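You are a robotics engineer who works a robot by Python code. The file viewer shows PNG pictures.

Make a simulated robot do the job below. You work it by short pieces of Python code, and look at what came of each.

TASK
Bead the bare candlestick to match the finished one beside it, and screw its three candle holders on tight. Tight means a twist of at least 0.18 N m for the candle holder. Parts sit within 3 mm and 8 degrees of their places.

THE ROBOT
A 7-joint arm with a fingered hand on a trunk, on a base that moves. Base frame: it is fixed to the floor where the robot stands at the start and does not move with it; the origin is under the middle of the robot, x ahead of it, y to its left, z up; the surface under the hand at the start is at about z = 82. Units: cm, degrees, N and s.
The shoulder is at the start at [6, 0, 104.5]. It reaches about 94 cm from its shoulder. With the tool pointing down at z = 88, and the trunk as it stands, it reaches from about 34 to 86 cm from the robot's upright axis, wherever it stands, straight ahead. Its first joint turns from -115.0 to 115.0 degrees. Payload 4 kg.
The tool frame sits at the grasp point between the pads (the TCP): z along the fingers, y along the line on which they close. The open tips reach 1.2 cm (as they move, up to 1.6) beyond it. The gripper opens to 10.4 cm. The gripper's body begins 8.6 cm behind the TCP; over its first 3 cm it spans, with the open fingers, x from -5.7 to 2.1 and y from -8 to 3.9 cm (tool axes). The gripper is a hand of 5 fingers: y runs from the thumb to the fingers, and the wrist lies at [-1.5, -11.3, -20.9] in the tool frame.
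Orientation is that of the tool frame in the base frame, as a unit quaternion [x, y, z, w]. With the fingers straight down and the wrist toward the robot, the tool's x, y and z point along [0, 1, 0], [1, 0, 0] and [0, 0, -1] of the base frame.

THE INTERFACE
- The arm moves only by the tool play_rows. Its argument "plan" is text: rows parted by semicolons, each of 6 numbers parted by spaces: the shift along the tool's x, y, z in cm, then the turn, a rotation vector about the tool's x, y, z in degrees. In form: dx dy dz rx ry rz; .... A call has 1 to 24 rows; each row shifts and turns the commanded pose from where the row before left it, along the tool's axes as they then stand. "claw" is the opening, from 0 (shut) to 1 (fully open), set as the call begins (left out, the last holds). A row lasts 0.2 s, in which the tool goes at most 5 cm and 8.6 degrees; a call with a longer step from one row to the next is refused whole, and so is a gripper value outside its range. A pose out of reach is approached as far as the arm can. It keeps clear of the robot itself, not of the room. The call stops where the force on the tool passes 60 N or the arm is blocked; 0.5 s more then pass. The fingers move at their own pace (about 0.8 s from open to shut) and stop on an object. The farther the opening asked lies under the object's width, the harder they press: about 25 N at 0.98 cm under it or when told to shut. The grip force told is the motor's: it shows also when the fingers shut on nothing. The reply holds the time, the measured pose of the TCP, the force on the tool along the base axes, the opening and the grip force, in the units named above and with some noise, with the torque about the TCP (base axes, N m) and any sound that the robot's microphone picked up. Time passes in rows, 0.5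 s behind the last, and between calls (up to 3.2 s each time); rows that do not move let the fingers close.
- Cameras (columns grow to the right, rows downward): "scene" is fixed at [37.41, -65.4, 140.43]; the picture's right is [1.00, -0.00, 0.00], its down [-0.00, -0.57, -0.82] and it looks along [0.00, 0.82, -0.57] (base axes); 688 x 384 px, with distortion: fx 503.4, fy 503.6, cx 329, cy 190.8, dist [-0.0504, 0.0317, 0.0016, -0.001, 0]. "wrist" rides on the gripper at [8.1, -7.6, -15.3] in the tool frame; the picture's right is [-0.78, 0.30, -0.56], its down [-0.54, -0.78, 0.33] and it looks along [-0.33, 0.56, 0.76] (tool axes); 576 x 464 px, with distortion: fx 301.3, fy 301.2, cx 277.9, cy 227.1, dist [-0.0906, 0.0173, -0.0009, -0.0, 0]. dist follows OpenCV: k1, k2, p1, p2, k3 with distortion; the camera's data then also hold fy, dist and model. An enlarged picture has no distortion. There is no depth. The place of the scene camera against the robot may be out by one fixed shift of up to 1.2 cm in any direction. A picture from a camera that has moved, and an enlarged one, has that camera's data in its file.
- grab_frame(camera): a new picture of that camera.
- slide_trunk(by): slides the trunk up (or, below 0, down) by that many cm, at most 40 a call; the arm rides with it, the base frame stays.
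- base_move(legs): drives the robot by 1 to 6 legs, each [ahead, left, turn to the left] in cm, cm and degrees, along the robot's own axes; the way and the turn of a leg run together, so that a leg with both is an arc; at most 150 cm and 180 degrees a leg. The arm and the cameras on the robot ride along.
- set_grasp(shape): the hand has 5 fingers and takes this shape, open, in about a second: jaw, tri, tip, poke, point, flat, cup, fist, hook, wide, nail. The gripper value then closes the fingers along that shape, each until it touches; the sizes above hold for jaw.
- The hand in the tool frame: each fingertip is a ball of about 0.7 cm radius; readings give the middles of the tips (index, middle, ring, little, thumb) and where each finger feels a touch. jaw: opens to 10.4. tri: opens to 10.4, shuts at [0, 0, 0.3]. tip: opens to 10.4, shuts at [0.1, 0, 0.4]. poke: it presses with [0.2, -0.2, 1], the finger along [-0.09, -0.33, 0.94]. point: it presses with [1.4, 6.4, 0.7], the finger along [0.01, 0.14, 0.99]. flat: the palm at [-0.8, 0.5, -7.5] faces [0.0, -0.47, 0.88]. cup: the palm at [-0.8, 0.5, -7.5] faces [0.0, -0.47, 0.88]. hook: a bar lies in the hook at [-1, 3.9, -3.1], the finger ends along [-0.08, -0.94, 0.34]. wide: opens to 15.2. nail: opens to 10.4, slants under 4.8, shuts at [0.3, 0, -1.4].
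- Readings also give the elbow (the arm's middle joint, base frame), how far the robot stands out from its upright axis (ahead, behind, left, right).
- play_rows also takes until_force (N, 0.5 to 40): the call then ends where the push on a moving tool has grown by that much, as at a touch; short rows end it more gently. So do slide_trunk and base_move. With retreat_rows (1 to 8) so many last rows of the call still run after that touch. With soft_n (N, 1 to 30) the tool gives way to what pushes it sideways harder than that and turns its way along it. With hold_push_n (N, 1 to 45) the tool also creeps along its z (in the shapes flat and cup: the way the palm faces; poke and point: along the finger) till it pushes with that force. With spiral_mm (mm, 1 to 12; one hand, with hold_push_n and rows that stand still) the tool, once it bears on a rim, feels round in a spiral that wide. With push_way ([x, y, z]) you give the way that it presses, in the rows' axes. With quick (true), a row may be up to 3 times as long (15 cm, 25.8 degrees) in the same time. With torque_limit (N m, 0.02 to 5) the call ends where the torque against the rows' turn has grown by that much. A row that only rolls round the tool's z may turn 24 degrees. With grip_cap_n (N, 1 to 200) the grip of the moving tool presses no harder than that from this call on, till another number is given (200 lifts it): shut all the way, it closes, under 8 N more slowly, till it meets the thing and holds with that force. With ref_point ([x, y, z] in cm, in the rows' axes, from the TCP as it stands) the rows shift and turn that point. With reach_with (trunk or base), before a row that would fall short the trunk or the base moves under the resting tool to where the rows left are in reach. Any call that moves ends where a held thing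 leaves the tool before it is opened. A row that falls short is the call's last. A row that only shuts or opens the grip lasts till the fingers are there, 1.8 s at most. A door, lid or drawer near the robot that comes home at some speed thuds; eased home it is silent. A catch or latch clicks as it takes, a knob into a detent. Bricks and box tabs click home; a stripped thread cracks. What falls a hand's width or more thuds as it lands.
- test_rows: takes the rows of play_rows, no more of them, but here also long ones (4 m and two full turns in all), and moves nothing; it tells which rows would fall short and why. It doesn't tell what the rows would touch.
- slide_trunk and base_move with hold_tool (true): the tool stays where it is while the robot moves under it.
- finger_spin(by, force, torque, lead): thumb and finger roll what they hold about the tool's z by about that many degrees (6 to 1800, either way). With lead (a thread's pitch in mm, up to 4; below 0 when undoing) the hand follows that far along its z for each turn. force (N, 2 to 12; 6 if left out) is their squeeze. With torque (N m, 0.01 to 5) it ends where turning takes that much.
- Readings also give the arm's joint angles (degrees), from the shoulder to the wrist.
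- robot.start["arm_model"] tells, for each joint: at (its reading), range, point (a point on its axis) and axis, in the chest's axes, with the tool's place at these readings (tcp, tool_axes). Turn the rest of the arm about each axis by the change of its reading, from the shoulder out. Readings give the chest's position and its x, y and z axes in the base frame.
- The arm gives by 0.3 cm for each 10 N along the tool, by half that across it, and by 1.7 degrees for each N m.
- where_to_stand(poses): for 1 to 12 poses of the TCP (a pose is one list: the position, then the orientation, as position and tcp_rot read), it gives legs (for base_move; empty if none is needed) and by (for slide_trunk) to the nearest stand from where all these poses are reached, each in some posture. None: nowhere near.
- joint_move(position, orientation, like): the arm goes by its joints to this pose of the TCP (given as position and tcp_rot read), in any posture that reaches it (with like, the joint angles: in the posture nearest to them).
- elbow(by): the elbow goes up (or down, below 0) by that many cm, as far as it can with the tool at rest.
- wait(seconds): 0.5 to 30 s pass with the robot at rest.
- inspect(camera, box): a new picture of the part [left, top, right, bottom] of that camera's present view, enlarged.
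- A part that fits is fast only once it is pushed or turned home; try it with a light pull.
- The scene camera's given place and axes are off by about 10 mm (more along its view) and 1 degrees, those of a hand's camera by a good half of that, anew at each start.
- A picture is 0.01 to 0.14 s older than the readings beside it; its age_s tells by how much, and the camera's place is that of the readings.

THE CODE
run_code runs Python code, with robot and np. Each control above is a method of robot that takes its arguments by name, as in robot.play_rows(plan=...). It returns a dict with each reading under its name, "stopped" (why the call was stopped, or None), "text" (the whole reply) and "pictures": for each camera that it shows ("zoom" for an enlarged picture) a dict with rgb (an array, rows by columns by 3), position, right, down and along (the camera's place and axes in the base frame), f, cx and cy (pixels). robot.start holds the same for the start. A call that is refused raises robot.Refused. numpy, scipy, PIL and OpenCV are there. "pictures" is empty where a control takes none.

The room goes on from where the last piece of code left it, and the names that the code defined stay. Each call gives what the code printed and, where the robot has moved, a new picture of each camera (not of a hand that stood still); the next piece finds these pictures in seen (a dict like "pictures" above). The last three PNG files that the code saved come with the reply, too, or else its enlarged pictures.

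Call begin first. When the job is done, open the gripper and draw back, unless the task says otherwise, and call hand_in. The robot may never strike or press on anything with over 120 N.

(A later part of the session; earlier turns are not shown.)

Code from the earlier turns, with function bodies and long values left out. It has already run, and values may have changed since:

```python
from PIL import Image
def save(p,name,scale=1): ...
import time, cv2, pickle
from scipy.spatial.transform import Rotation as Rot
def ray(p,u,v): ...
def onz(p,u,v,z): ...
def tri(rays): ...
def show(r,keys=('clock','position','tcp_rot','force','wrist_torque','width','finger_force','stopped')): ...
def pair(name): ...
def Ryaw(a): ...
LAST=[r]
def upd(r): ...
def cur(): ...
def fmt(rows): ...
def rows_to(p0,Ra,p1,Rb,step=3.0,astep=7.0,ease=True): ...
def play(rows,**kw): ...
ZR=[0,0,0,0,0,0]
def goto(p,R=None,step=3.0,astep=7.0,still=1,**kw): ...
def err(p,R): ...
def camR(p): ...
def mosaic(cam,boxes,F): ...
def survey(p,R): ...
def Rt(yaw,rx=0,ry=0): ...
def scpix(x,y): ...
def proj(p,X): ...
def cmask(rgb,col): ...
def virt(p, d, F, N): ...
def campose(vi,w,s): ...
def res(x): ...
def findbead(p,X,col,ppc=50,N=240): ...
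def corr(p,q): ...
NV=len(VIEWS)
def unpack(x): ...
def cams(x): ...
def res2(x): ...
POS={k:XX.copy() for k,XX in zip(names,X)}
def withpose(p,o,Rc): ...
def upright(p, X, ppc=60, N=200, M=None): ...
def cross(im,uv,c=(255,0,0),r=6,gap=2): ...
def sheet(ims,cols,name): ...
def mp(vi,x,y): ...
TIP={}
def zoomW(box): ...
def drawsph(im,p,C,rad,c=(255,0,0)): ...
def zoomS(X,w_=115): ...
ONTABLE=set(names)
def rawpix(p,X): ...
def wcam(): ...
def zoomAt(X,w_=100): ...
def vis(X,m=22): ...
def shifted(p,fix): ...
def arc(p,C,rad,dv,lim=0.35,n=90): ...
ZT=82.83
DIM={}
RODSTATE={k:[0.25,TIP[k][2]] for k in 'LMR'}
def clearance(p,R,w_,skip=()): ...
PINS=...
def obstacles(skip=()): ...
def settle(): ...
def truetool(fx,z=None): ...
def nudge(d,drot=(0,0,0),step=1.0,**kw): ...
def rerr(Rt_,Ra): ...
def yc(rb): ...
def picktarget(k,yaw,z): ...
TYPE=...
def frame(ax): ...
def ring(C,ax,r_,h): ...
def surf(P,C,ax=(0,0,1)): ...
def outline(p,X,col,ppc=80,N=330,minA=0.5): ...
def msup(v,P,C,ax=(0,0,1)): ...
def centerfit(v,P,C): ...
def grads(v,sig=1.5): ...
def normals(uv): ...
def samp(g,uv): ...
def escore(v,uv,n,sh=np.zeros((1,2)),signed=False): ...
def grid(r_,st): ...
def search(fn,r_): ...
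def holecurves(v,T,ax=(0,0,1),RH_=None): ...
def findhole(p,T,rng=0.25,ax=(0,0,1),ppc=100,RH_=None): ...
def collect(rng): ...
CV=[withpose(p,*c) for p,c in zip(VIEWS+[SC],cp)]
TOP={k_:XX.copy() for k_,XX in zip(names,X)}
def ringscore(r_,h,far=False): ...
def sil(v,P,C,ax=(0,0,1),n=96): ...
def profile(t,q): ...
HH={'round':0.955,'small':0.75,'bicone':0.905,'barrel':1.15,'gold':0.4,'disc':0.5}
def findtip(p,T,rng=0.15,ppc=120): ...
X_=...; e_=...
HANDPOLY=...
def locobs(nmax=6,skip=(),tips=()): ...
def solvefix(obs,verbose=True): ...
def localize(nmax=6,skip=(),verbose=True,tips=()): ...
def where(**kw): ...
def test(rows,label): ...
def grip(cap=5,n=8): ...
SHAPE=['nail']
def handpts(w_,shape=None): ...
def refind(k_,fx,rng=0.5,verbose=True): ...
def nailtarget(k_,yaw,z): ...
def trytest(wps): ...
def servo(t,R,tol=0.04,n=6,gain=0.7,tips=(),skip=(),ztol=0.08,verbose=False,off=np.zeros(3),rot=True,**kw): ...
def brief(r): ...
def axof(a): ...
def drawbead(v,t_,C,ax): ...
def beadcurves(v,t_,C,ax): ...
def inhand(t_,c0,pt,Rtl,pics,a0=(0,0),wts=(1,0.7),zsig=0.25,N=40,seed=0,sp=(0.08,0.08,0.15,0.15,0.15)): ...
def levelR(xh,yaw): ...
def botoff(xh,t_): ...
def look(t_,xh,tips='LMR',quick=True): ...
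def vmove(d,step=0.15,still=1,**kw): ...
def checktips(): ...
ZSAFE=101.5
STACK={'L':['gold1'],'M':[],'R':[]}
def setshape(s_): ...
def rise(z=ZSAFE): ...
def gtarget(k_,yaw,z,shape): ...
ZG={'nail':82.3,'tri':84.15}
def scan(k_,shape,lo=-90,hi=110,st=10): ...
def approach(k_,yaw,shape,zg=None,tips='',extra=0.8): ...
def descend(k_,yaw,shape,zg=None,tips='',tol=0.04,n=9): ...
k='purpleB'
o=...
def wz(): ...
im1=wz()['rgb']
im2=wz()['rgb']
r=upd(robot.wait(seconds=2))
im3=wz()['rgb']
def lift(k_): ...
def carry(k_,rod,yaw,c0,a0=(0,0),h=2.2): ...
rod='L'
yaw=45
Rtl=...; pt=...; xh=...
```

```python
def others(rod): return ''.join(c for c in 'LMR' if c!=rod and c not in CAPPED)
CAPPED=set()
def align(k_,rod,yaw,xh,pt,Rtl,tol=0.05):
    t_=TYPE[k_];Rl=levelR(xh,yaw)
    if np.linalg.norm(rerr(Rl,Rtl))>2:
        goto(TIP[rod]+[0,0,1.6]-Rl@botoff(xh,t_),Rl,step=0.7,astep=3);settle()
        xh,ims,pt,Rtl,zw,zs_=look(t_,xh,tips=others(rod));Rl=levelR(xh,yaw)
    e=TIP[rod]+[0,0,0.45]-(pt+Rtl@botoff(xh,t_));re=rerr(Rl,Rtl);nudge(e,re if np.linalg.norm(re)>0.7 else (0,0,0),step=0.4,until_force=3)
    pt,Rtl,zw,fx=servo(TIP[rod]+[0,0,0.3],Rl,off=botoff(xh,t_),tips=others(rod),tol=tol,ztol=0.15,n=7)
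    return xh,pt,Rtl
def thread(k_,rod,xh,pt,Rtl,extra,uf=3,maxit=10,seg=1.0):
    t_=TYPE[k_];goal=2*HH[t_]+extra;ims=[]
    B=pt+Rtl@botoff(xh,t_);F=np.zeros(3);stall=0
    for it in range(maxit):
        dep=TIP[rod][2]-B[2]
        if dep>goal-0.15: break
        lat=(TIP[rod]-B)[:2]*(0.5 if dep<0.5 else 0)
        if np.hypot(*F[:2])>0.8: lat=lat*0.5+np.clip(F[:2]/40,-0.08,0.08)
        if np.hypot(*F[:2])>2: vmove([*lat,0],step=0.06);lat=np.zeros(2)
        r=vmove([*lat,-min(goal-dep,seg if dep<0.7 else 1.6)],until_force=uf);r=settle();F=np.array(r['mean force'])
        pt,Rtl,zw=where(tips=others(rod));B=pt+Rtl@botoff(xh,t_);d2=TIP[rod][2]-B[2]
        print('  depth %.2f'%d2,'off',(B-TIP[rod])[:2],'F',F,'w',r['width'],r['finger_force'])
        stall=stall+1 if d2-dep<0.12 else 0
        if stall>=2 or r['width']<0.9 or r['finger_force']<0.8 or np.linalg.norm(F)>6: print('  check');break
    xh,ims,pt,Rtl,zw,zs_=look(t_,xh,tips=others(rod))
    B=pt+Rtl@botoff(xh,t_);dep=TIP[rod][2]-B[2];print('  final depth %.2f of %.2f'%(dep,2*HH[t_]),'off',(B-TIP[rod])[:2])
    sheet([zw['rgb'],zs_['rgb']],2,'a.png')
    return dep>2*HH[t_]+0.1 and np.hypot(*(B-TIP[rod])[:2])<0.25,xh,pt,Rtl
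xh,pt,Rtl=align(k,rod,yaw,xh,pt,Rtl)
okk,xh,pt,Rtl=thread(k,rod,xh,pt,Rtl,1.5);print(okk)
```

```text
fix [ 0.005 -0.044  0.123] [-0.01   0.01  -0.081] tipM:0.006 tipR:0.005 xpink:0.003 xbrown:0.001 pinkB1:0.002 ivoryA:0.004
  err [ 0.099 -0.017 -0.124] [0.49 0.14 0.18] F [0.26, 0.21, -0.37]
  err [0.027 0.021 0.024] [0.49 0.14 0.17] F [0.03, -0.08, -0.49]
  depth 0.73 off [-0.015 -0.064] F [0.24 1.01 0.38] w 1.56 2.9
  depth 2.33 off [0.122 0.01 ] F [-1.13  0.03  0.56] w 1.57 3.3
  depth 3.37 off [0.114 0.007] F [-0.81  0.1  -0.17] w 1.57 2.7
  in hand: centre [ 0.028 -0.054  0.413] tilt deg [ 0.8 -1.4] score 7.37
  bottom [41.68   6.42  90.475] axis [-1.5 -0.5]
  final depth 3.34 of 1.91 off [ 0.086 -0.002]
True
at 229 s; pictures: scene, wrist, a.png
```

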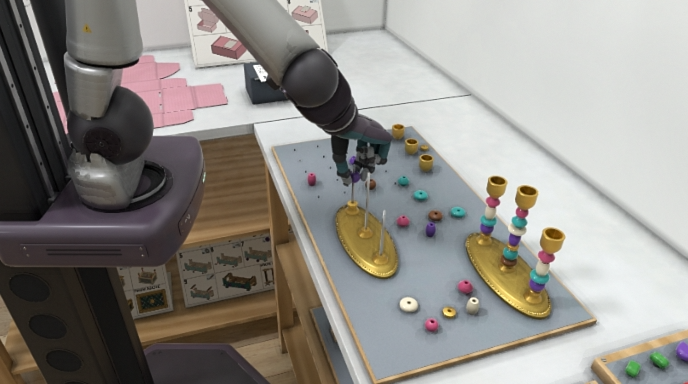

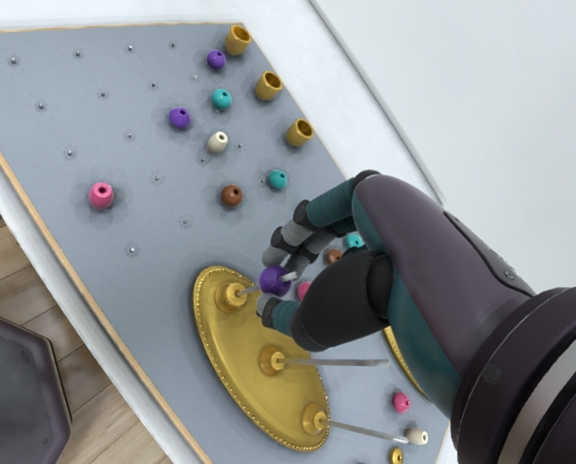

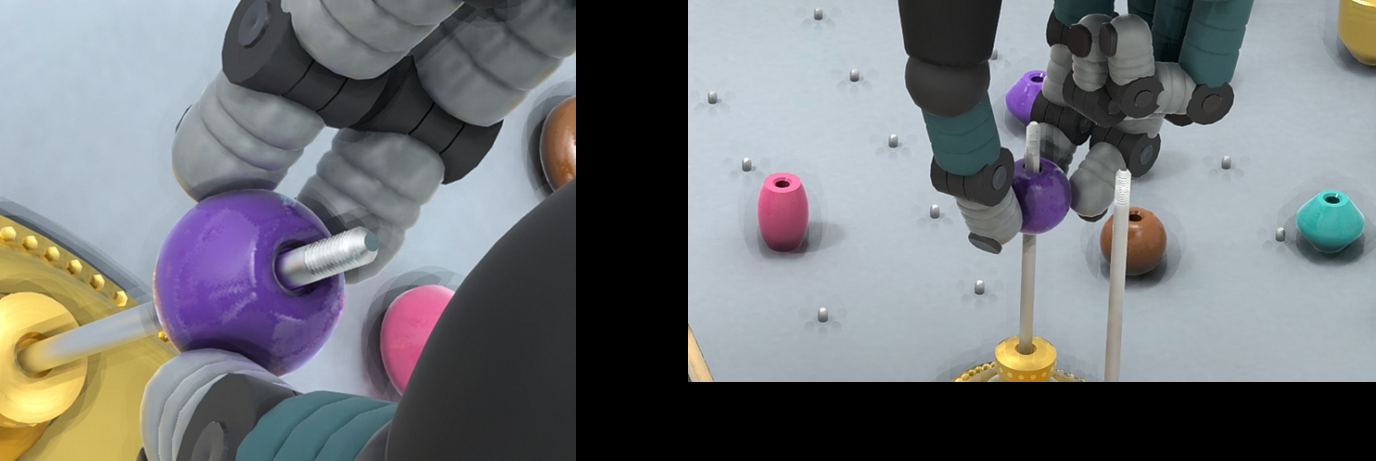

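```python
def release(k_,rod):
    r=play([ZR]*4,claw=(2*DIM[k_][0]+0.9)/10.4);STACK[rod].append(k_)
    if 'sound' in r['text'] or 'thud' in r['text']: print(r['text'])
    r=vmove([0,0,max(1,TIP[rod][2]+3.2-cur()[0][2])],step=0.8,until_force=4);settle()
    RODSTATE[rod][0]=0.25
def stackpic(name='c.png'): save(zoomS(TIP['M']-[0,0,5.5],215),name)
def nailgrip(k_,yaw,tips=''):
    r=play([[0,0,0.1,0,0,0]]*7,until_force=2.5); settle(); pt,Rtl,zw=where(tips=tips); e=pt-nailtarget(k_,yaw,82.3);print('  touch',Ryaw(yaw).T@e,LAST[0]['mean force'])
    if abs(e[2])>0.15 or abs((Ryaw(yaw).T@e)[0])>0.13: return False
    r=play([ZR]*6,claw=0,grip_cap_n=5,hold_push_n=3); brief(r);im1=wz()['rgb']
    r=play([[0,0,-0.3,0,0,0],[0,0,-0.4,0,0,0],ZR,ZR]); brief(r);im2=wz()['rgb']
    r=upd(robot.wait(seconds=1.5));brief(r);im3=wz()['rgb'];sheet([im1,im2,im3],3,'b.png')
    return not r['stopped'] and r['width']>2*DIM[k_][0]-0.85 and r['finger_force']>1.5
release(k,rod);checktips();stackpic()
k='tealD1';yaw=50;t_=TYPE[k]
o=approach(k,yaw,'nail',extra=0.9)
if o: o=descend(k,yaw,'nail',tol=0.06)
if o: print(nailgrip(k,yaw))
```

```text
tip L [ 0.013 -0.015  0.   ] 2.2 0.87
  tip M [ 0.    -0.016  0.   ] 2.71 1.08
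  tip R [ 0.011 -0.004  0.   ] 2.25 0.93
clearance (2.6, 'tealD2')
  fix [ 0.03  -0.123  0.019] [ 0.034  0.013 -0.019] xbrown:0.000 ivoryA:0.002 tealB:0.003 pinkB1:0.001 xpurple:0.001 purpleBar:0.001
  refind tealD1 [0.002 0.002 0.   ] 2.79 0.84
  fix [ 0.028 -0.123  0.02 ] [ 0.034  0.002 -0.02 ] xbrown:0.001 ivoryA:0.001 tealB:0.003 pinkB1:0.002 tealD1:0.002 xpurple:0.002
  err [ 0.155  0.183 -0.158] [0.24 0.03 0.27] F [0.09, 0.1, -0.08]
  err [ 0.065  0.06  -0.015] [0.18 0.02 0.25] F [0.23, -0.14, 0.08]
  fix [-0.088  0.002 -0.08 ] [ 0.004 -0.003 -0.013] xbrown:0.002 ivoryA:0.002 tealB:0.001 xpurple:0.000 tealR:0.001
  err [ 0.115 -0.042 -0.064] [0.22 0.02 0.27] F [-0.07, 0.42, -0.03]
  err [ 0.026 -0.062 -0.001] [0.18 0.04 0.27] F [0.3, 0.2, 0.06]
  err [-0.061 -0.02  -0.047] [0.23 0.09 0.3 ] F [-0.12, 0.34, 0.41]
  err [-0.059 -0.021 -0.051] [0.23 0.09 0.3 ] F [0.05, -0.11, -0.18]
  err [ 0.05   0.007 -0.074] [0.21 0.1  0.29] F [0.1, -0.47, -0.17]
STOPPED: stopped in row 6: the force on the tool changed by as much as was asked; the commanded pose now lies on the row's line, as far along as the tool got
  touch [ 0.032 -0.07  -0.036] [0.52, 0.06, 1.47]
  w 1.98 f 5.1 tips [ 0.32  1.68 -1.43 -0.89 -0.35 -5.69  0.29 -1.72 -1.51] touch [[0.28, 1.17, -1.17], None, None, None, [0.28, -1.36, -1.39]] F [-0.47, -0.22, 3.26] None
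  w 1.9 f 5.3 tips [ 0.25  1.71 -1.28 -0.89 -0.35 -5.69  0.29 -1.72 -1.51] touch [[0.22, 1.19, -1.19], None, None, None, [0.29, -1.25, -1.24]] F [-0.2, 0.13, -0.18] None
  w 1.91 f 5.0 tips [ 0.25  1.71 -1.28 -0.89 -0.35 -5.69  0.29 -1.72 -1.51] touch [[0.16, 1.15, -1.29], None, None, None, [0.32, -1.38, -1.35]] F [0.14, -0.08, -0.08] None
True
at 257 s; pictures: scene, wrist, c.png, b.png
```

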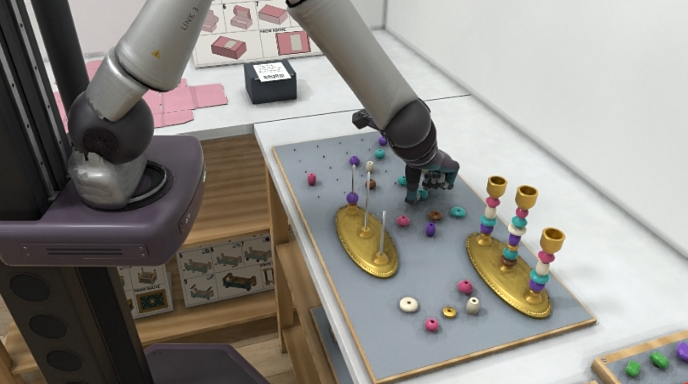

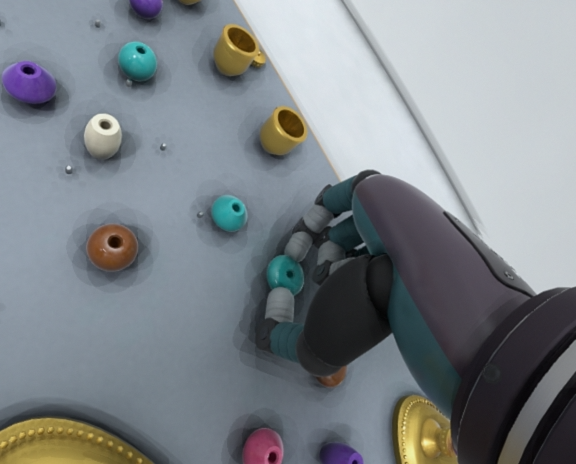

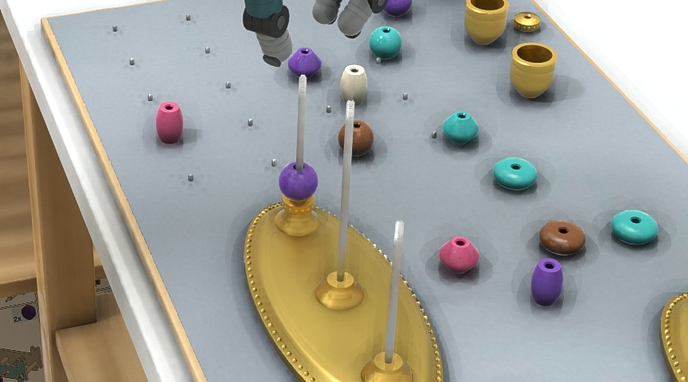

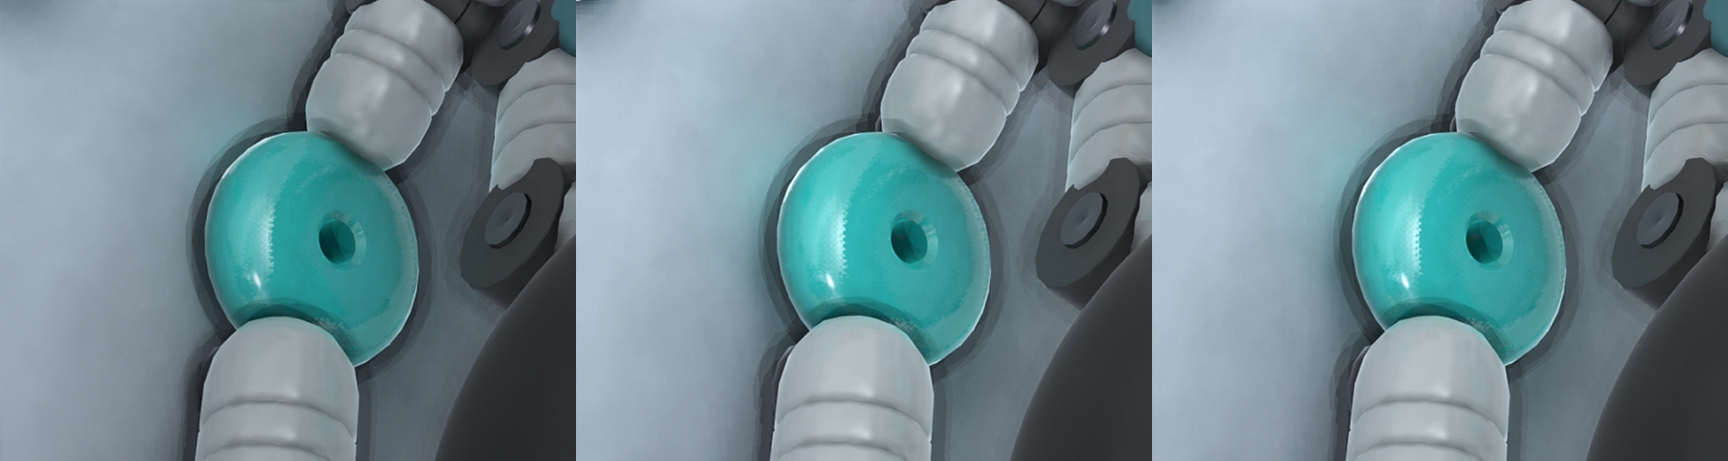

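```python
def place(k_,rod,yaw,c0,extra,a0=(0,0),tol=0.05):
    global xh,pt,Rtl
    if not lift(k_): return False
    o=carry(k_,rod,yaw,np.array(c0),a0)
    if o is None: return False
    xh,ims,pt,Rtl,zw,zs_=o;sheet(ims,2,'b.png')
    if np.degrees(np.arctan(np.linalg.norm(xh[3:])))>18 or np.linalg.norm(xh[:3]-c0)>0.35: print('odd grip');return False
    xh,pt,Rtl=align(k_,rod,yaw,xh,pt,Rtl,tol)
    okk,xh,pt,Rtl=thread(k_,rod,xh,pt,Rtl,extra);return okk
okk=place(k,'L',48,[0.22,-0.06,-0.98],0.5,a0=(0,-0.05));print(okk)
```

```text
w 1.89 f 4.7 tips [ 0.27  1.58 -1.28 -0.89 -0.35 -5.69  0.29 -1.72 -1.51] touch [[0.18, 1.23, -1.34], None, None, None, [0.24, -1.26, -1.26]] F [-0.46, -0.18, -0.37] None
  in hand: centre [ 0.204 -0.047 -0.997] tilt deg [-2.1 -0.2] score 7.55
  bottom [41.62   6.395 96.114] axis [ 1.2 -1.2]
  fix [-0.104  0.071  0.116] [-0.268  0.018 -0.001] tipM:0.080 tipR:0.166 xpink:0.005 xbrown:0.027 ivoryA:0.003 xpurple:0.014
  err [-0.034  0.028 -0.278] [ 0.06 -0.29 -0.24] F [-0.27, 0.09, -0.11]
  err [ 0.088 -0.012  0.066] [-0.19 -0.37 -0.18] F [-0.08, 0.14, 0.01]
  err [0.012 0.026 0.016] [-0.18 -0.34 -0.17] F [0.25, 0.45, -0.03]
  depth 0.84 off [ 0.048 -0.024] F [ 0.06 -0.06 -0.01] w 1.89 4.7
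  depth 1.49 off [0.007 0.045] F [ 0.3  -0.46 -0.14] w 1.89 4.9
  in hand: centre [ 0.198 -0.061 -0.986] tilt deg [-1.9 -0.7] score 7.55
  bottom [41.602  6.455 92.313] axis [-0.2 -0.5]
  final depth 1.50 of 1.00 off [0.008 0.033]
True
at 274 s; pictures: scene, wrist, b.png, a.png
```

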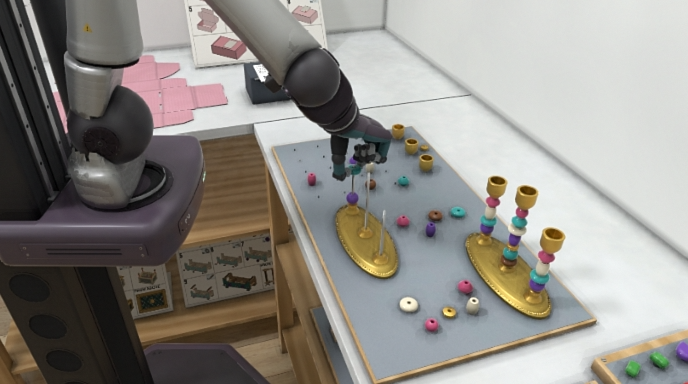

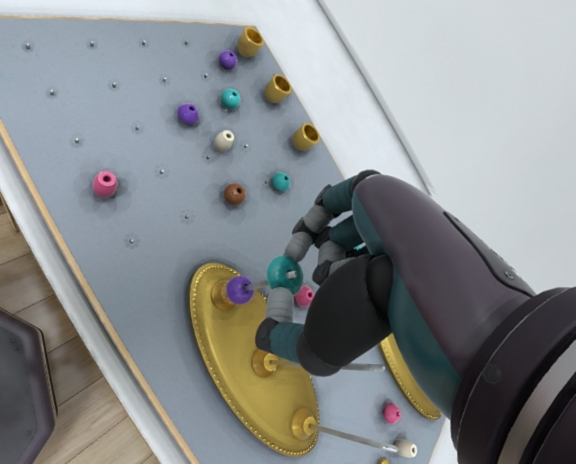

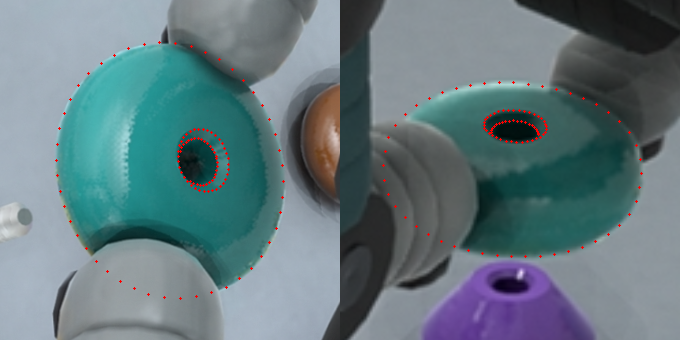

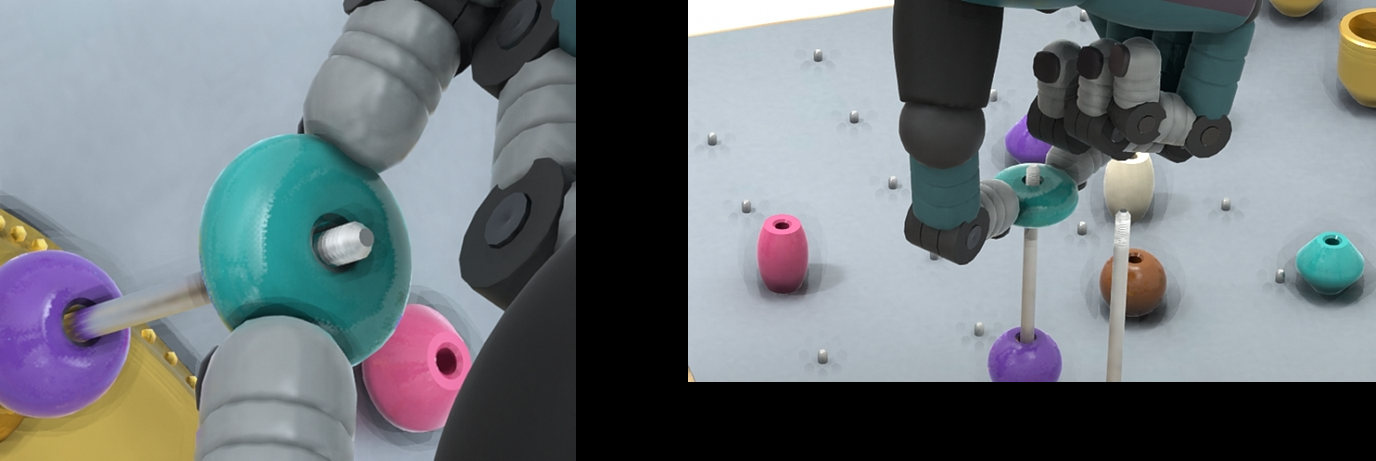

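```python
release(k,'L');stackpic()
PINP=np.array([[0.085,0],[0.145,-0.08],[0.145,-0.4]])
def findpin(p,T,rng=0.15,ppc=120):
    N=int(ppc*(2*rng+1.0))
    v=grads(virt(p,T-p['position'],ppc*np.linalg.norm(T-p['position']),N),1.5)
    if (v['rgb'].sum(2)==0).mean()>0.3: return None
    uv=proj(v,ring(T,(0,0,1),0.085,0));n=normals(uv);s_,sn=sil(v,PINP,T)
    sh,sc_,bg=search(lambda G:0.5*escore(v,uv,n,G)+0.5*escore(v,s_,sn,G),rng*ppc)
    return ray(v,*(np.array([v['cx'],v['cy']])+sh))[1],sc_,bg,v,np.vstack([uv[::3],s_[::2]])+sh
PINT=[];ims=[]
for p_ in PINS:
    T=np.array([p_[0],p_[1],ZT+0.4]);rs=[]
    for vi in range(NV):
        if (T-CV[vi]['position'])@CV[vi]['along']<8: continue
        o=findpin(CV[vi],T,0.25)
        if o and o[1]/o[2]>2.2:
            rs.append((CV[vi]['position'],o[0]))
            if len(rs)==1:
                im=o[3]['rgb'].copy()
                for uv in o[4]: cv2.circle(im,tuple(int(round(t)) for t in uv),0,(255,0,0),-1)
                ims.append(im)
    while len(rs)>=3:
        X_,e_=tri(rs)
        if max(e_)<0.02: break
        rs.pop(int(np.argmax(e_)))
    if len(rs)>=3: PINT.append(X_);print(X_,len(rs),np.max(e_).round(3))
sheet(ims,8,'a.png')
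for k_ in ('ivoryB','ivoryA','pinkB2','pinkB1'): scan(k_,'tri')
```

```text
[45.137 34.624 83.256] 3 0.008
[36.522 27.187 83.202] 3 0.017
[41.499 28.686 83.26 ] 5 0.008
[46.476 30.209 83.26 ] 6 0.01
[32.878 21.261 83.197] 4 0.009
[37.858 22.776 83.199] 4 0.017
[39.209 18.377 83.202] 8 0.015
[44.191 19.893 83.207] 9 0.016
[49.167 21.413 83.224] 9 0.017
[35.582 12.441 83.232] 6 0.007
[40.553 13.966 83.204] 9 0.017
[50.509 17.007 83.225] 10 0.015
ivoryB tri -90:-0.4(modM) -80:-0.4(modM) -70:-0.0(pinkB2) -60:0.3(pinkB2) -50:0.7(pinkB2) -40:0.8(gold3) -30:0.4(gold3) -20:0.1(gold3) -10:-0.2(gold3) 0:-0.4(gold3) 10:-0.5(gold3) 20:-0.3(gold3) 30:-0.1(gold3) 40:0.2(gold3) 50:-0.1(pinkB2) 60:-0.6(pinkB2) 70:-0.8(pinkB2) 80:-0.8(pinkB2) 90:-0.7(pinkB2) 100:-0.8(pinkB2) 110:-0.8(pinkB2)
ivoryA tri -90:0.2(pin) -80:0.2(xbrown) -70:0.3(xpurple) -60:0.0(xpurple) -50:-0.1(xpurple) -40:-0.1(xpurple) -30:0.1(xpurple) -20:0.2(pin) -10:0.3(pin) 0:0.4(pin) 10:0.1(pin) 20:-0.1(pin) 30:-0.3(pin) 40:-0.3(pin) 50:-0.2(pin) 60:0.1(pin) 70:0.4(pin) 80:0.6(tealR) 90:0.2(xpurple) 100:-0.4(xpurple) 110:-0.8(xpurple)
pinkB2 tri -90:-0.8(ivoryB) -80:-0.8(ivoryB) -70:-0.8(ivoryB) -60:-0.6(ivoryB) -50:0.0(ivoryB) -40:0.4(mbase) -30:-0.1(mbase) -20:-0.4(mbase) -10:-0.7(mbase) 0:-0.7(mbase) 10:-0.7(mbase) 20:-0.7(mbase) 30:-0.7(mbase) 40:-0.7(mbase) 50:-0.7(mbase) 60:-0.5(mbase) 70:-0.4(modM) 80:-0.6(modM) 90:-0.4(ivoryB) 100:-0.3(ivoryB) 110:-0.0(ivoryB)
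pinkB1 tri -90:0.6(base) -80:1.1(base) -70:0.6(purpleBar) -60:-0.0(purpleBar) -50:-0.4(rodL) -40:-0.5(purpleBar) -30:-0.2(purpleBar) -20:-0.5(purpleBar) -10:-0.8(rodM) 0:-1.5(rodM) 10:-1.3(rodM) 20:-1.2(rodM) 30:-0.8(rodM) 40:-0.6(rodM) 50:0.0(rodM) 60:0.3(base) 70:0.7(base) 80:1.1(base) 90:1.5(base) 100:2.0(base) 110:1.7(base)
at 279 s; pictures: scene, wrist, c.png, a.png
```

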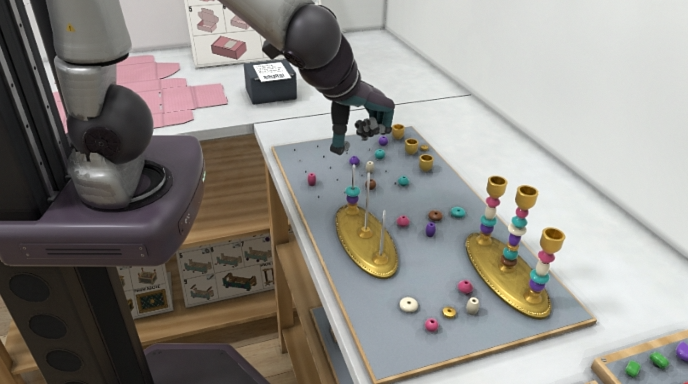

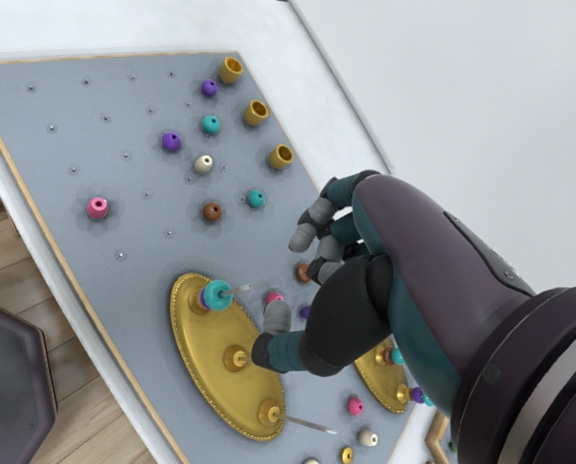

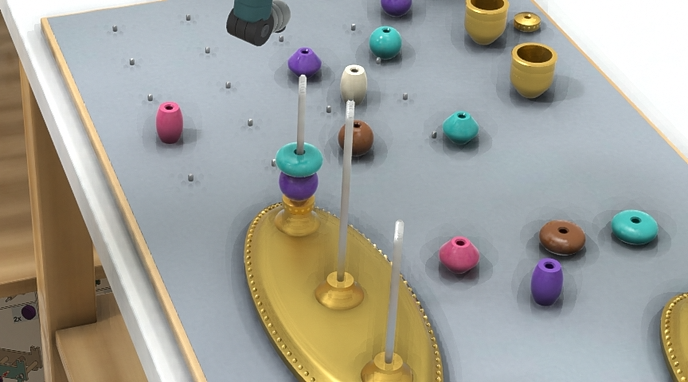

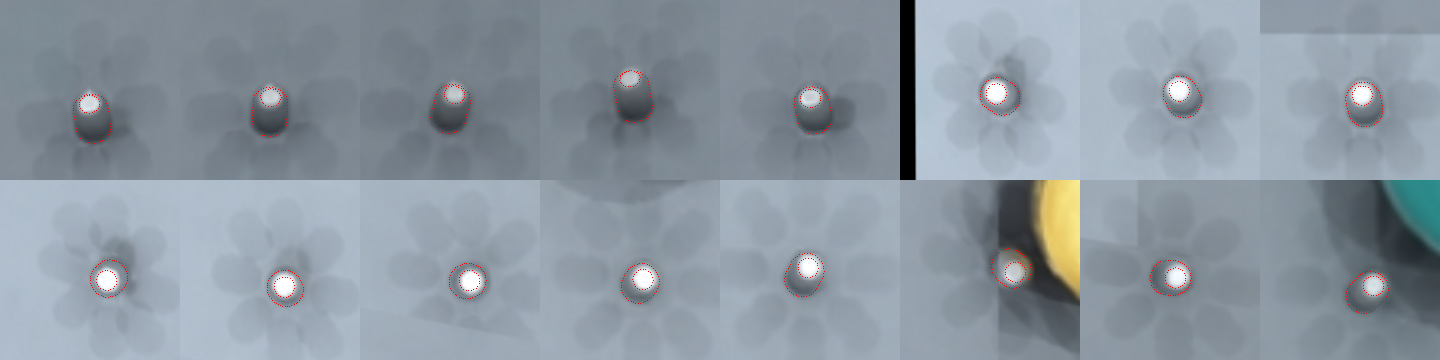

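```python
PINL=[p_ for p_ in PINT if p_[1]<22]
def locobs(nmax=7,skip=(),tips=()):
    obs=[];zs=[];c=wcam()
    LM=[(k_,TOP[k_],findhole,0) for k_ in ONTABLE if k_ not in skip]+[('tip'+k_,TIP[k_],findtip,0) for k_ in tips]+[('pin%d'%i,p_,findpin,15) for i,p_ in enumerate(PINL)]
    LM=[l for l in LM if vis(l[1],12) and (c['position']-l[1])[2]/np.linalg.norm(c['position']-l[1])>0.42]
    LM.sort(key=lambda l:np.linalg.norm(l[1]-c['position'])+l[3])
    for k_,T,fn,_ in LM:
        if len(obs)>=nmax: break
        z=None
        for z_ in zs:
            u,v=proj(z_,T)
            if 60<u<516 and 60<v<400: z=z_;break
        if z is None: z=zoomAt(T,130);zs.append(z)
        o=fn(z,T,0.35)
        if o and o[1]>(2.2 if fn is findhole else 1.8) and o[1]/o[2]>(1.7 if fn is findhole else 2.0): obs.append((T,z['position'],o[0],k_))
    return obs
import itertools
def solvefix(obs,verbose=True):
    t=cur()[0]
    if not obs: print('  NO LANDMARKS');return t,np.zeros(3),np.eye(3)
    A=[];b=[]
    for X,o,d,_ in obs:
        M=np.eye(3)-np.outer(d,d);v=X-t;Sx=np.array([[0,-v[2],v[1]],[v[2],0,-v[0]],[-v[1],v[0],0]])
        A.append(M@np.c_[np.eye(3),-Sx]);b.append(M@(X-o))
    Pr=np.diag([1/0.1]*3+[1/np.radians(0.1)]*3)
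    def sol_(ii):
        x=np.linalg.lstsq(np.vstack([A[i]/0.006 for i in ii]+[Pr]),np.r_[np.concatenate([b[i]/0.006 for i in ii]),np.zeros(6)],rcond=None)[0]
        e=np.array([np.linalg.norm(A[i]@x-b[i]) for i in range(len(obs))]);return x,e,(np.minimum(e/0.006,4.5)**2).sum()+((Pr@x)**2).sum()
    best=None;n=len(obs)
    for m in range(n,max(0,n-4),-1):
        for ii in itertools.combinations(range(n),m):
            s_=sol_(ii)
            if best is None or s_[2]<best[2]: best=s_
    x,e,_=best
    if verbose: print('  fix',x[:3],np.degrees(x[3:]),' '.join('%s:%.3f'%(o[3],a) for o,a in zip(obs,e)))
    return t,x[:3],Rot.from_rotvec(x[3:]).as_matrix()
def localize(nmax=7,skip=(),verbose=True,tips=()): return solvefix(locobs(nmax,skip,tips),verbose)
def trigrip(k_,cap=4):
    r=grip(cap,6);brief(r);im1=wz()['rgb']
    r=play([[0,0,-0.15,0,0,0]]*3+[ZR]*3);brief(r);im2=wz()['rgb']
    if r['stopped']: sheet([im1,im2],3,'b.png');return False
    w0=r['width'];r=upd(robot.wait(seconds=1.5));brief(r);im3=wz()['rgb'];sheet([im1,im2,im3],3,'b.png')
    return r['width']>2*DIM[k_][0]-0.95 and r['finger_force']>1.5 and abs(r['width']-w0)<0.1
k='ivoryB';yaw=-44
o=approach(k,yaw,'tri',zg=84.25)
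if o: o=descend(k,yaw,'tri',zg=84.25)
if o: sheet([o[2]['rgb'],zoomS(POS[k]+[0,0,1.5])['rgb']],2,'a.png');print(trigrip(k))
```

```text
clearance (0.9, 'gold3')
  fix [ 0.119 -0.071 -0.016] [-0.006 -0.011  0.01 ] ivoryD:0.001
  refind ivoryB [ 0.024 -0.005  0.   ] 3.38 0.99
  fix [ 0.111 -0.084 -0.009] [-0.005 -0.021 -0.007] ivoryB:0.000 ivoryD:0.001
  err [-0.137 -0.12   0.151] [-0.34 -0.22 -0.19] F [-0.15, 0.06, 0.21]
  err [-0.019  0.016 -0.027] [-0.34  0.   -0.31] F [-0.04, -0.26, -0.11]
  fix [ 0.004 -0.09  -0.038] [ 0.006 -0.001  0.011] ivoryD:0.001 pinkR:0.001
  err [-0.192  0.025 -0.108] [-0.21 -0.05 -0.31] F [0.47, -0.08, 0.21]
  err [ 0.029 -0.006 -0.029] [-0.33 -0.1  -0.24] F [-0.19, 0.11, -0.17]
  w 0.85 f 3.1 tips [ 0.87  1.19  0.39 -0.83  1.09  0.44  0.05 -1.3   0.28] touch [[0.68, 0.66, 0.43], [-0.5, 0.73, 0.4], None, None, [-0.04, -0.7, 0.27]] F [0.03, 0.05, 0.25] None
  w 1.06 f 3.6 tips [ 0.87  1.19  0.39 -0.91  1.14  0.38  0.05 -1.3   0.28] touch [[0.57, 0.74, 0.35], [-0.52, 0.7, 0.27], None, None, [0.12, -0.65, 0.19]] F [0.15, 0.02, -0.06] None
  w 1.06 f 4.1 tips [ 0.87  1.19  0.39 -0.91  1.14  0.38  0.05 -1.3   0.28] touch [[0.64, 0.71, 0.3], [-0.45, 0.72, 0.37], None, None, [0.07, -0.7, 0.15]] F [0.1, -0.29, -0.06] None
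True
at 298 s; pictures: scene, wrist, a.png, b.png
```

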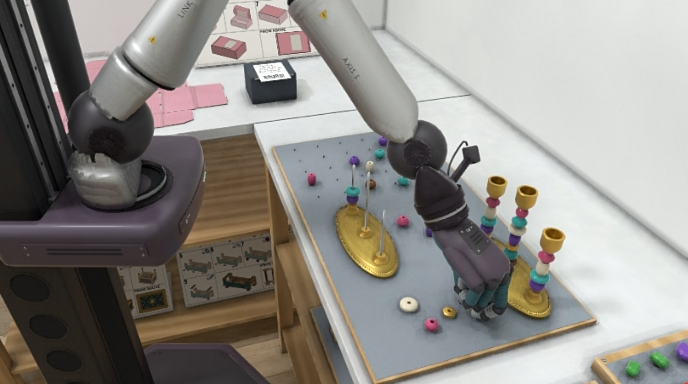

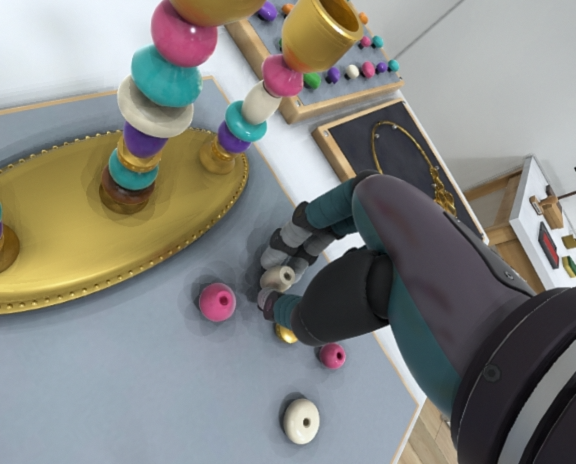

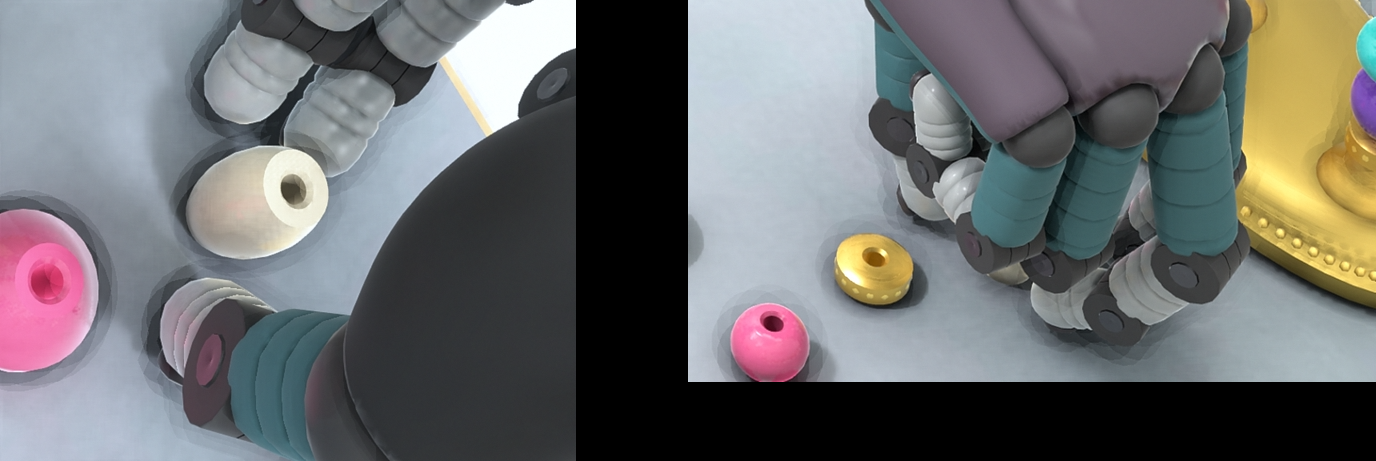

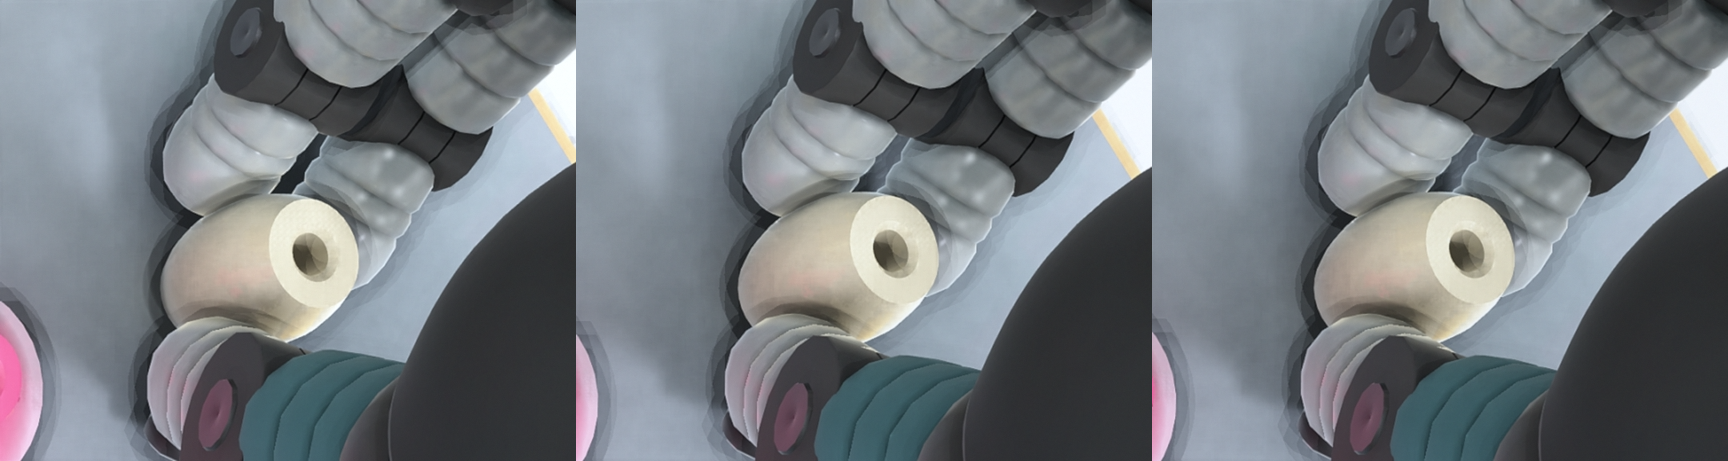

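```python
def vis(X,m=22):
    (u,v),dep=rawpix(wcam(),X)
    Xc=(X-wcam()['position'])@camR(wcam())
    if dep[0]<5 or np.hypot(Xc[0],Xc[1])/Xc[2]>1.4: return False
    return m<u<576-m and m<v<464-m and cv2.pointPolygonTest(HANDPOLY,(float(u),float(v)),True)<-1
def thread(k_,rod,xh,pt,Rtl,extra,uf=3,maxit=10,seg=1.0):
    t_=TYPE[k_];goal=2*HH[t_]+extra;ims=[]
    B=pt+Rtl@botoff(xh,t_);F=np.zeros(3);stall=0
    for it in range(maxit):
        dep=TIP[rod][2]-B[2]
        if dep>goal-0.15: break
        lat=(TIP[rod]-B)[:2]*0.5
        if np.hypot(*F[:2])>0.8: lat=lat*0.5+np.clip(F[:2]/40,-0.08,0.08)
        if np.hypot(*F[:2])>2: vmove([*lat,0],step=0.06);lat=np.zeros(2)
        r=vmove([*lat,-min(goal-dep,seg if dep<0.7 else 1.6)],until_force=uf);r=settle();F=np.array(r['mean force'])
        pt,Rtl,zw=where(tips=others(rod));B=pt+Rtl@botoff(xh,t_);d2=TIP[rod][2]-B[2]
        print('  depth %.2f'%d2,'off',(B-TIP[rod])[:2],'F',F,'w',r['width'],r['finger_force'])
        stall=stall+1 if d2-dep<0.12 else 0
        if stall>=2 or r['width']<2*DIM[k_][0]-1.1 or r['finger_force']<0.8 or np.linalg.norm(F)>6: print('  check');break
    xh,ims,pt,Rtl,zw,zs_=look(t_,xh,tips=others(rod))
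    B=pt+Rtl@botoff(xh,t_);dep=TIP[rod][2]-B[2];print('  final depth %.2f of %.2f'%(dep,2*HH[t_]),'off',(B-TIP[rod])[:2])
    sheet([zw['rgb'],zs_['rgb']],2,'a.png')
    return dep>2*HH[t_]+0.1 and np.hypot(*(B-TIP[rod])[:2])<0.25,xh,pt,Rtl
okk=place(k,'L',45,[0,0.03,0.35],1.0);print(okk)
```

```text
w 0.9 f 3.9 tips [ 0.87  1.19  0.39 -0.91  1.14  0.38  0.05 -1.3   0.28] touch [[0.7, 0.7, 0.37], [-0.5, 0.69, 0.36], None, None, [-0.08, -0.63, 0.31]] F [-0.07, 0.04, -0.26] None
  in hand: centre [0.004 0.069 0.351] tilt deg [-0.8  0.9] score 9.99
  bottom [41.455  6.433 95.96 ] axis [1.2 0.2]
  fix [-0.026  0.066  0.048] [ 0.054 -0.024  0.019] tipM:0.005 tipR:0.004 xpink:0.004 xbrown:0.001 ivoryA:0.001 xpurple:0.003 tealB:0.002
  err [-0.153  0.078 -0.225] [-0.17  0.13 -0.36] F [0.21, -0.29, -0.11]
  err [-0.121 -0.091  0.028] [-0.2   0.11 -0.36] F [-0.34, 0.37, -0.07]
  err [ 0.031 -0.044  0.064] [-0.2   0.12 -0.36] F [0.21, -0.06, -0.02]
  err [-0.025  0.022 -0.036] [-0.2   0.12 -0.36] F [-0.07, -0.07, 0.09]
  depth 0.59 off [ 0.109 -0.032] F [-1.53  0.2   0.13] w 0.85 4.1
  depth 1.65 off [-0.044 -0.09 ] F [ 0.6   0.89 -0.05] w 0.93 3.9
  depth 3.26 off [ 0.05  -0.064] F [0.03 0.08 0.02] w 0.88 3.7
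  in hand: centre [0.069 0.07  0.345] tilt deg [-1.8  1.2] score 9.21
  bottom [41.579  6.415 90.558] axis [ 0.9 -0.7]
  final depth 3.26 of 2.30 off [-0.015 -0.008]
True
at 321 s; pictures: scene, wrist, b.png, a.png
```

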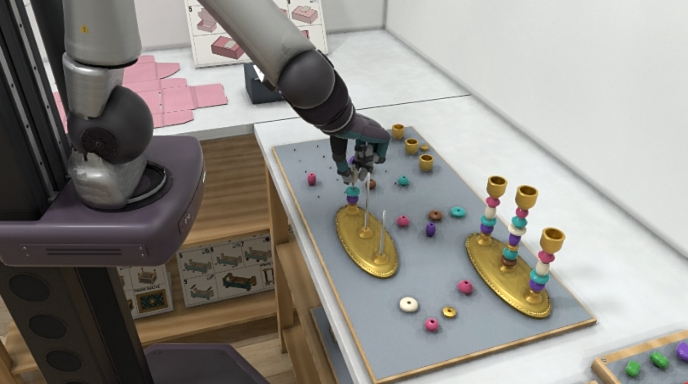

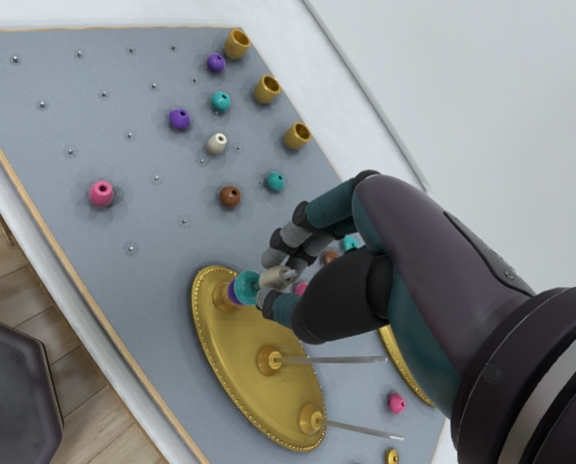

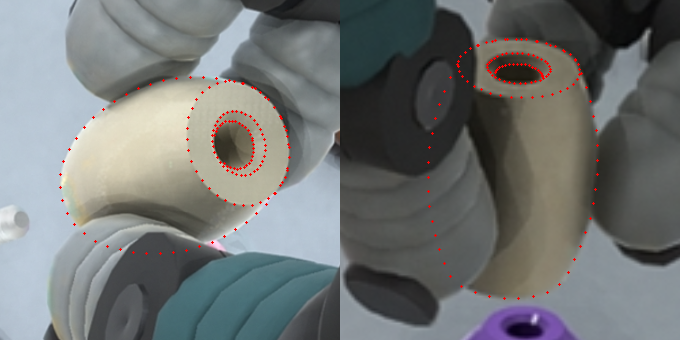

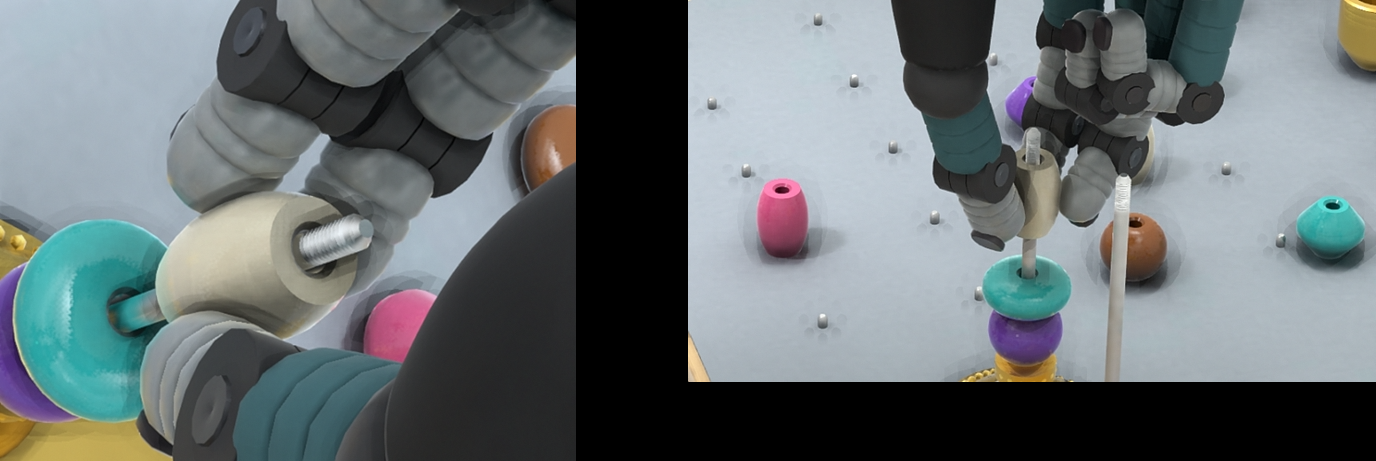

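```python
release(k,'L');stackpic();checktips()
for k_ in ('pinkB2','pinkB1'): scan(k_,'tri',-100,110)
scan('gold3','nail',-100,110);scan('tealD2','nail',-100,110)
# the model's base outline, from above
p=CV[8];v=upright(p,np.array([61,-10,83.3]),ppc=45,N=800,M=700);im=v['rgb'].copy()
for n_,x_,y_,rad,top in obstacles():
    if n_=='mbase':
        for uv in proj(v,ring(np.array([x_,y_,83.2]),(0,0,1),rad,0)): cv2.circle(im,tuple(int(round(t)) for t in uv),1,(255,0,0),-1)
Image.fromarray(im).save('a.png')
```

```text
tip L [ 0.005 -0.01   0.   ] 2.04 0.83
  tip M [-0.001 -0.011  0.   ] 2.51 0.92
  tip R [0. 0. 0.] 2.02 0.9
pinkB2 tri -100:0.3(modM) -90:1.0(modM) -80:1.6(gold3) -70:2.0(mbase) -60:1.6(mbase) -50:1.0(mbase) -40:0.4(mbase) -30:-0.1(mbase) -20:-0.4(mbase) -10:-0.7(mbase) 0:-0.7(mbase) 10:-0.7(mbase) 20:-0.7(mbase) 30:-0.7(mbase) 40:-0.7(mbase) 50:-0.7(mbase) 60:-0.5(mbase) 70:-0.4(modM) 80:-0.6(modM) 90:-0.3(modM) 100:0.3(modM) 110:0.2(modR)
pinkB1 tri -100:0.0(base) -90:0.6(base) -80:1.1(base) -70:0.6(purpleBar) -60:-0.0(purpleBar) -50:-0.4(rodL) -40:-0.5(purpleBar) -30:-0.2(purpleBar) -20:-0.5(purpleBar) -10:-0.8(rodM) 0:-1.5(rodM) 10:-1.3(rodM) 20:-1.2(rodM) 30:-0.8(rodM) 40:-0.6(rodM) 50:0.0(rodM) 60:0.3(base) 70:0.7(base) 80:1.1(base) 90:1.5(base) 100:2.0(base) 110:1.7(base)
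gold3 nail -100:-1.9(modM) -90:-1.7(modM) -80:-0.2(pinkR) -70:0.1(pinkR) -60:0.3(pinkR) -50:0.5(pinkR) -40:0.6(ivoryD) -30:0.1(ivoryD) -20:-0.2(ivoryD) -10:-0.2(ivoryD) 0:0.2(ivoryD) 10:0.1(pinkR) 20:-0.5(pinkR) 30:-0.9(pinkR) 40:-0.9(pinkR) 50:-0.9(pinkR) 60:-0.4(pinkR) 70:0.3(pinkR) 80:0.4(pinkB2) 90:-0.0(pinkB2) 100:-0.2(pinkB2) 110:-0.0(pinkB2)
tealD2 nail -100:0.4(brownD) -90:0.3(mbase) -80:0.3(mbase) -70:0.5(mbase) -60:0.9(mbase) -50:1.2(modL) -40:0.5(modL) -30:0.1(modL) -20:0.1(modL) -10:-0.6(brownD) 0:-0.8(brownD) 10:-0.8(brownD) 20:-0.8(brownD) 30:-0.7(brownD) 40:-0.0(brownD) 50:-0.4(modL) 60:-1.4(modL) 70:-2.0(modL) 80:-2.5(modL) 90:-2.6(modL) 100:-2.4(modL) 110:-1.8(modL)
at 325 s; pictures: scene, wrist, c.png, a.png
```

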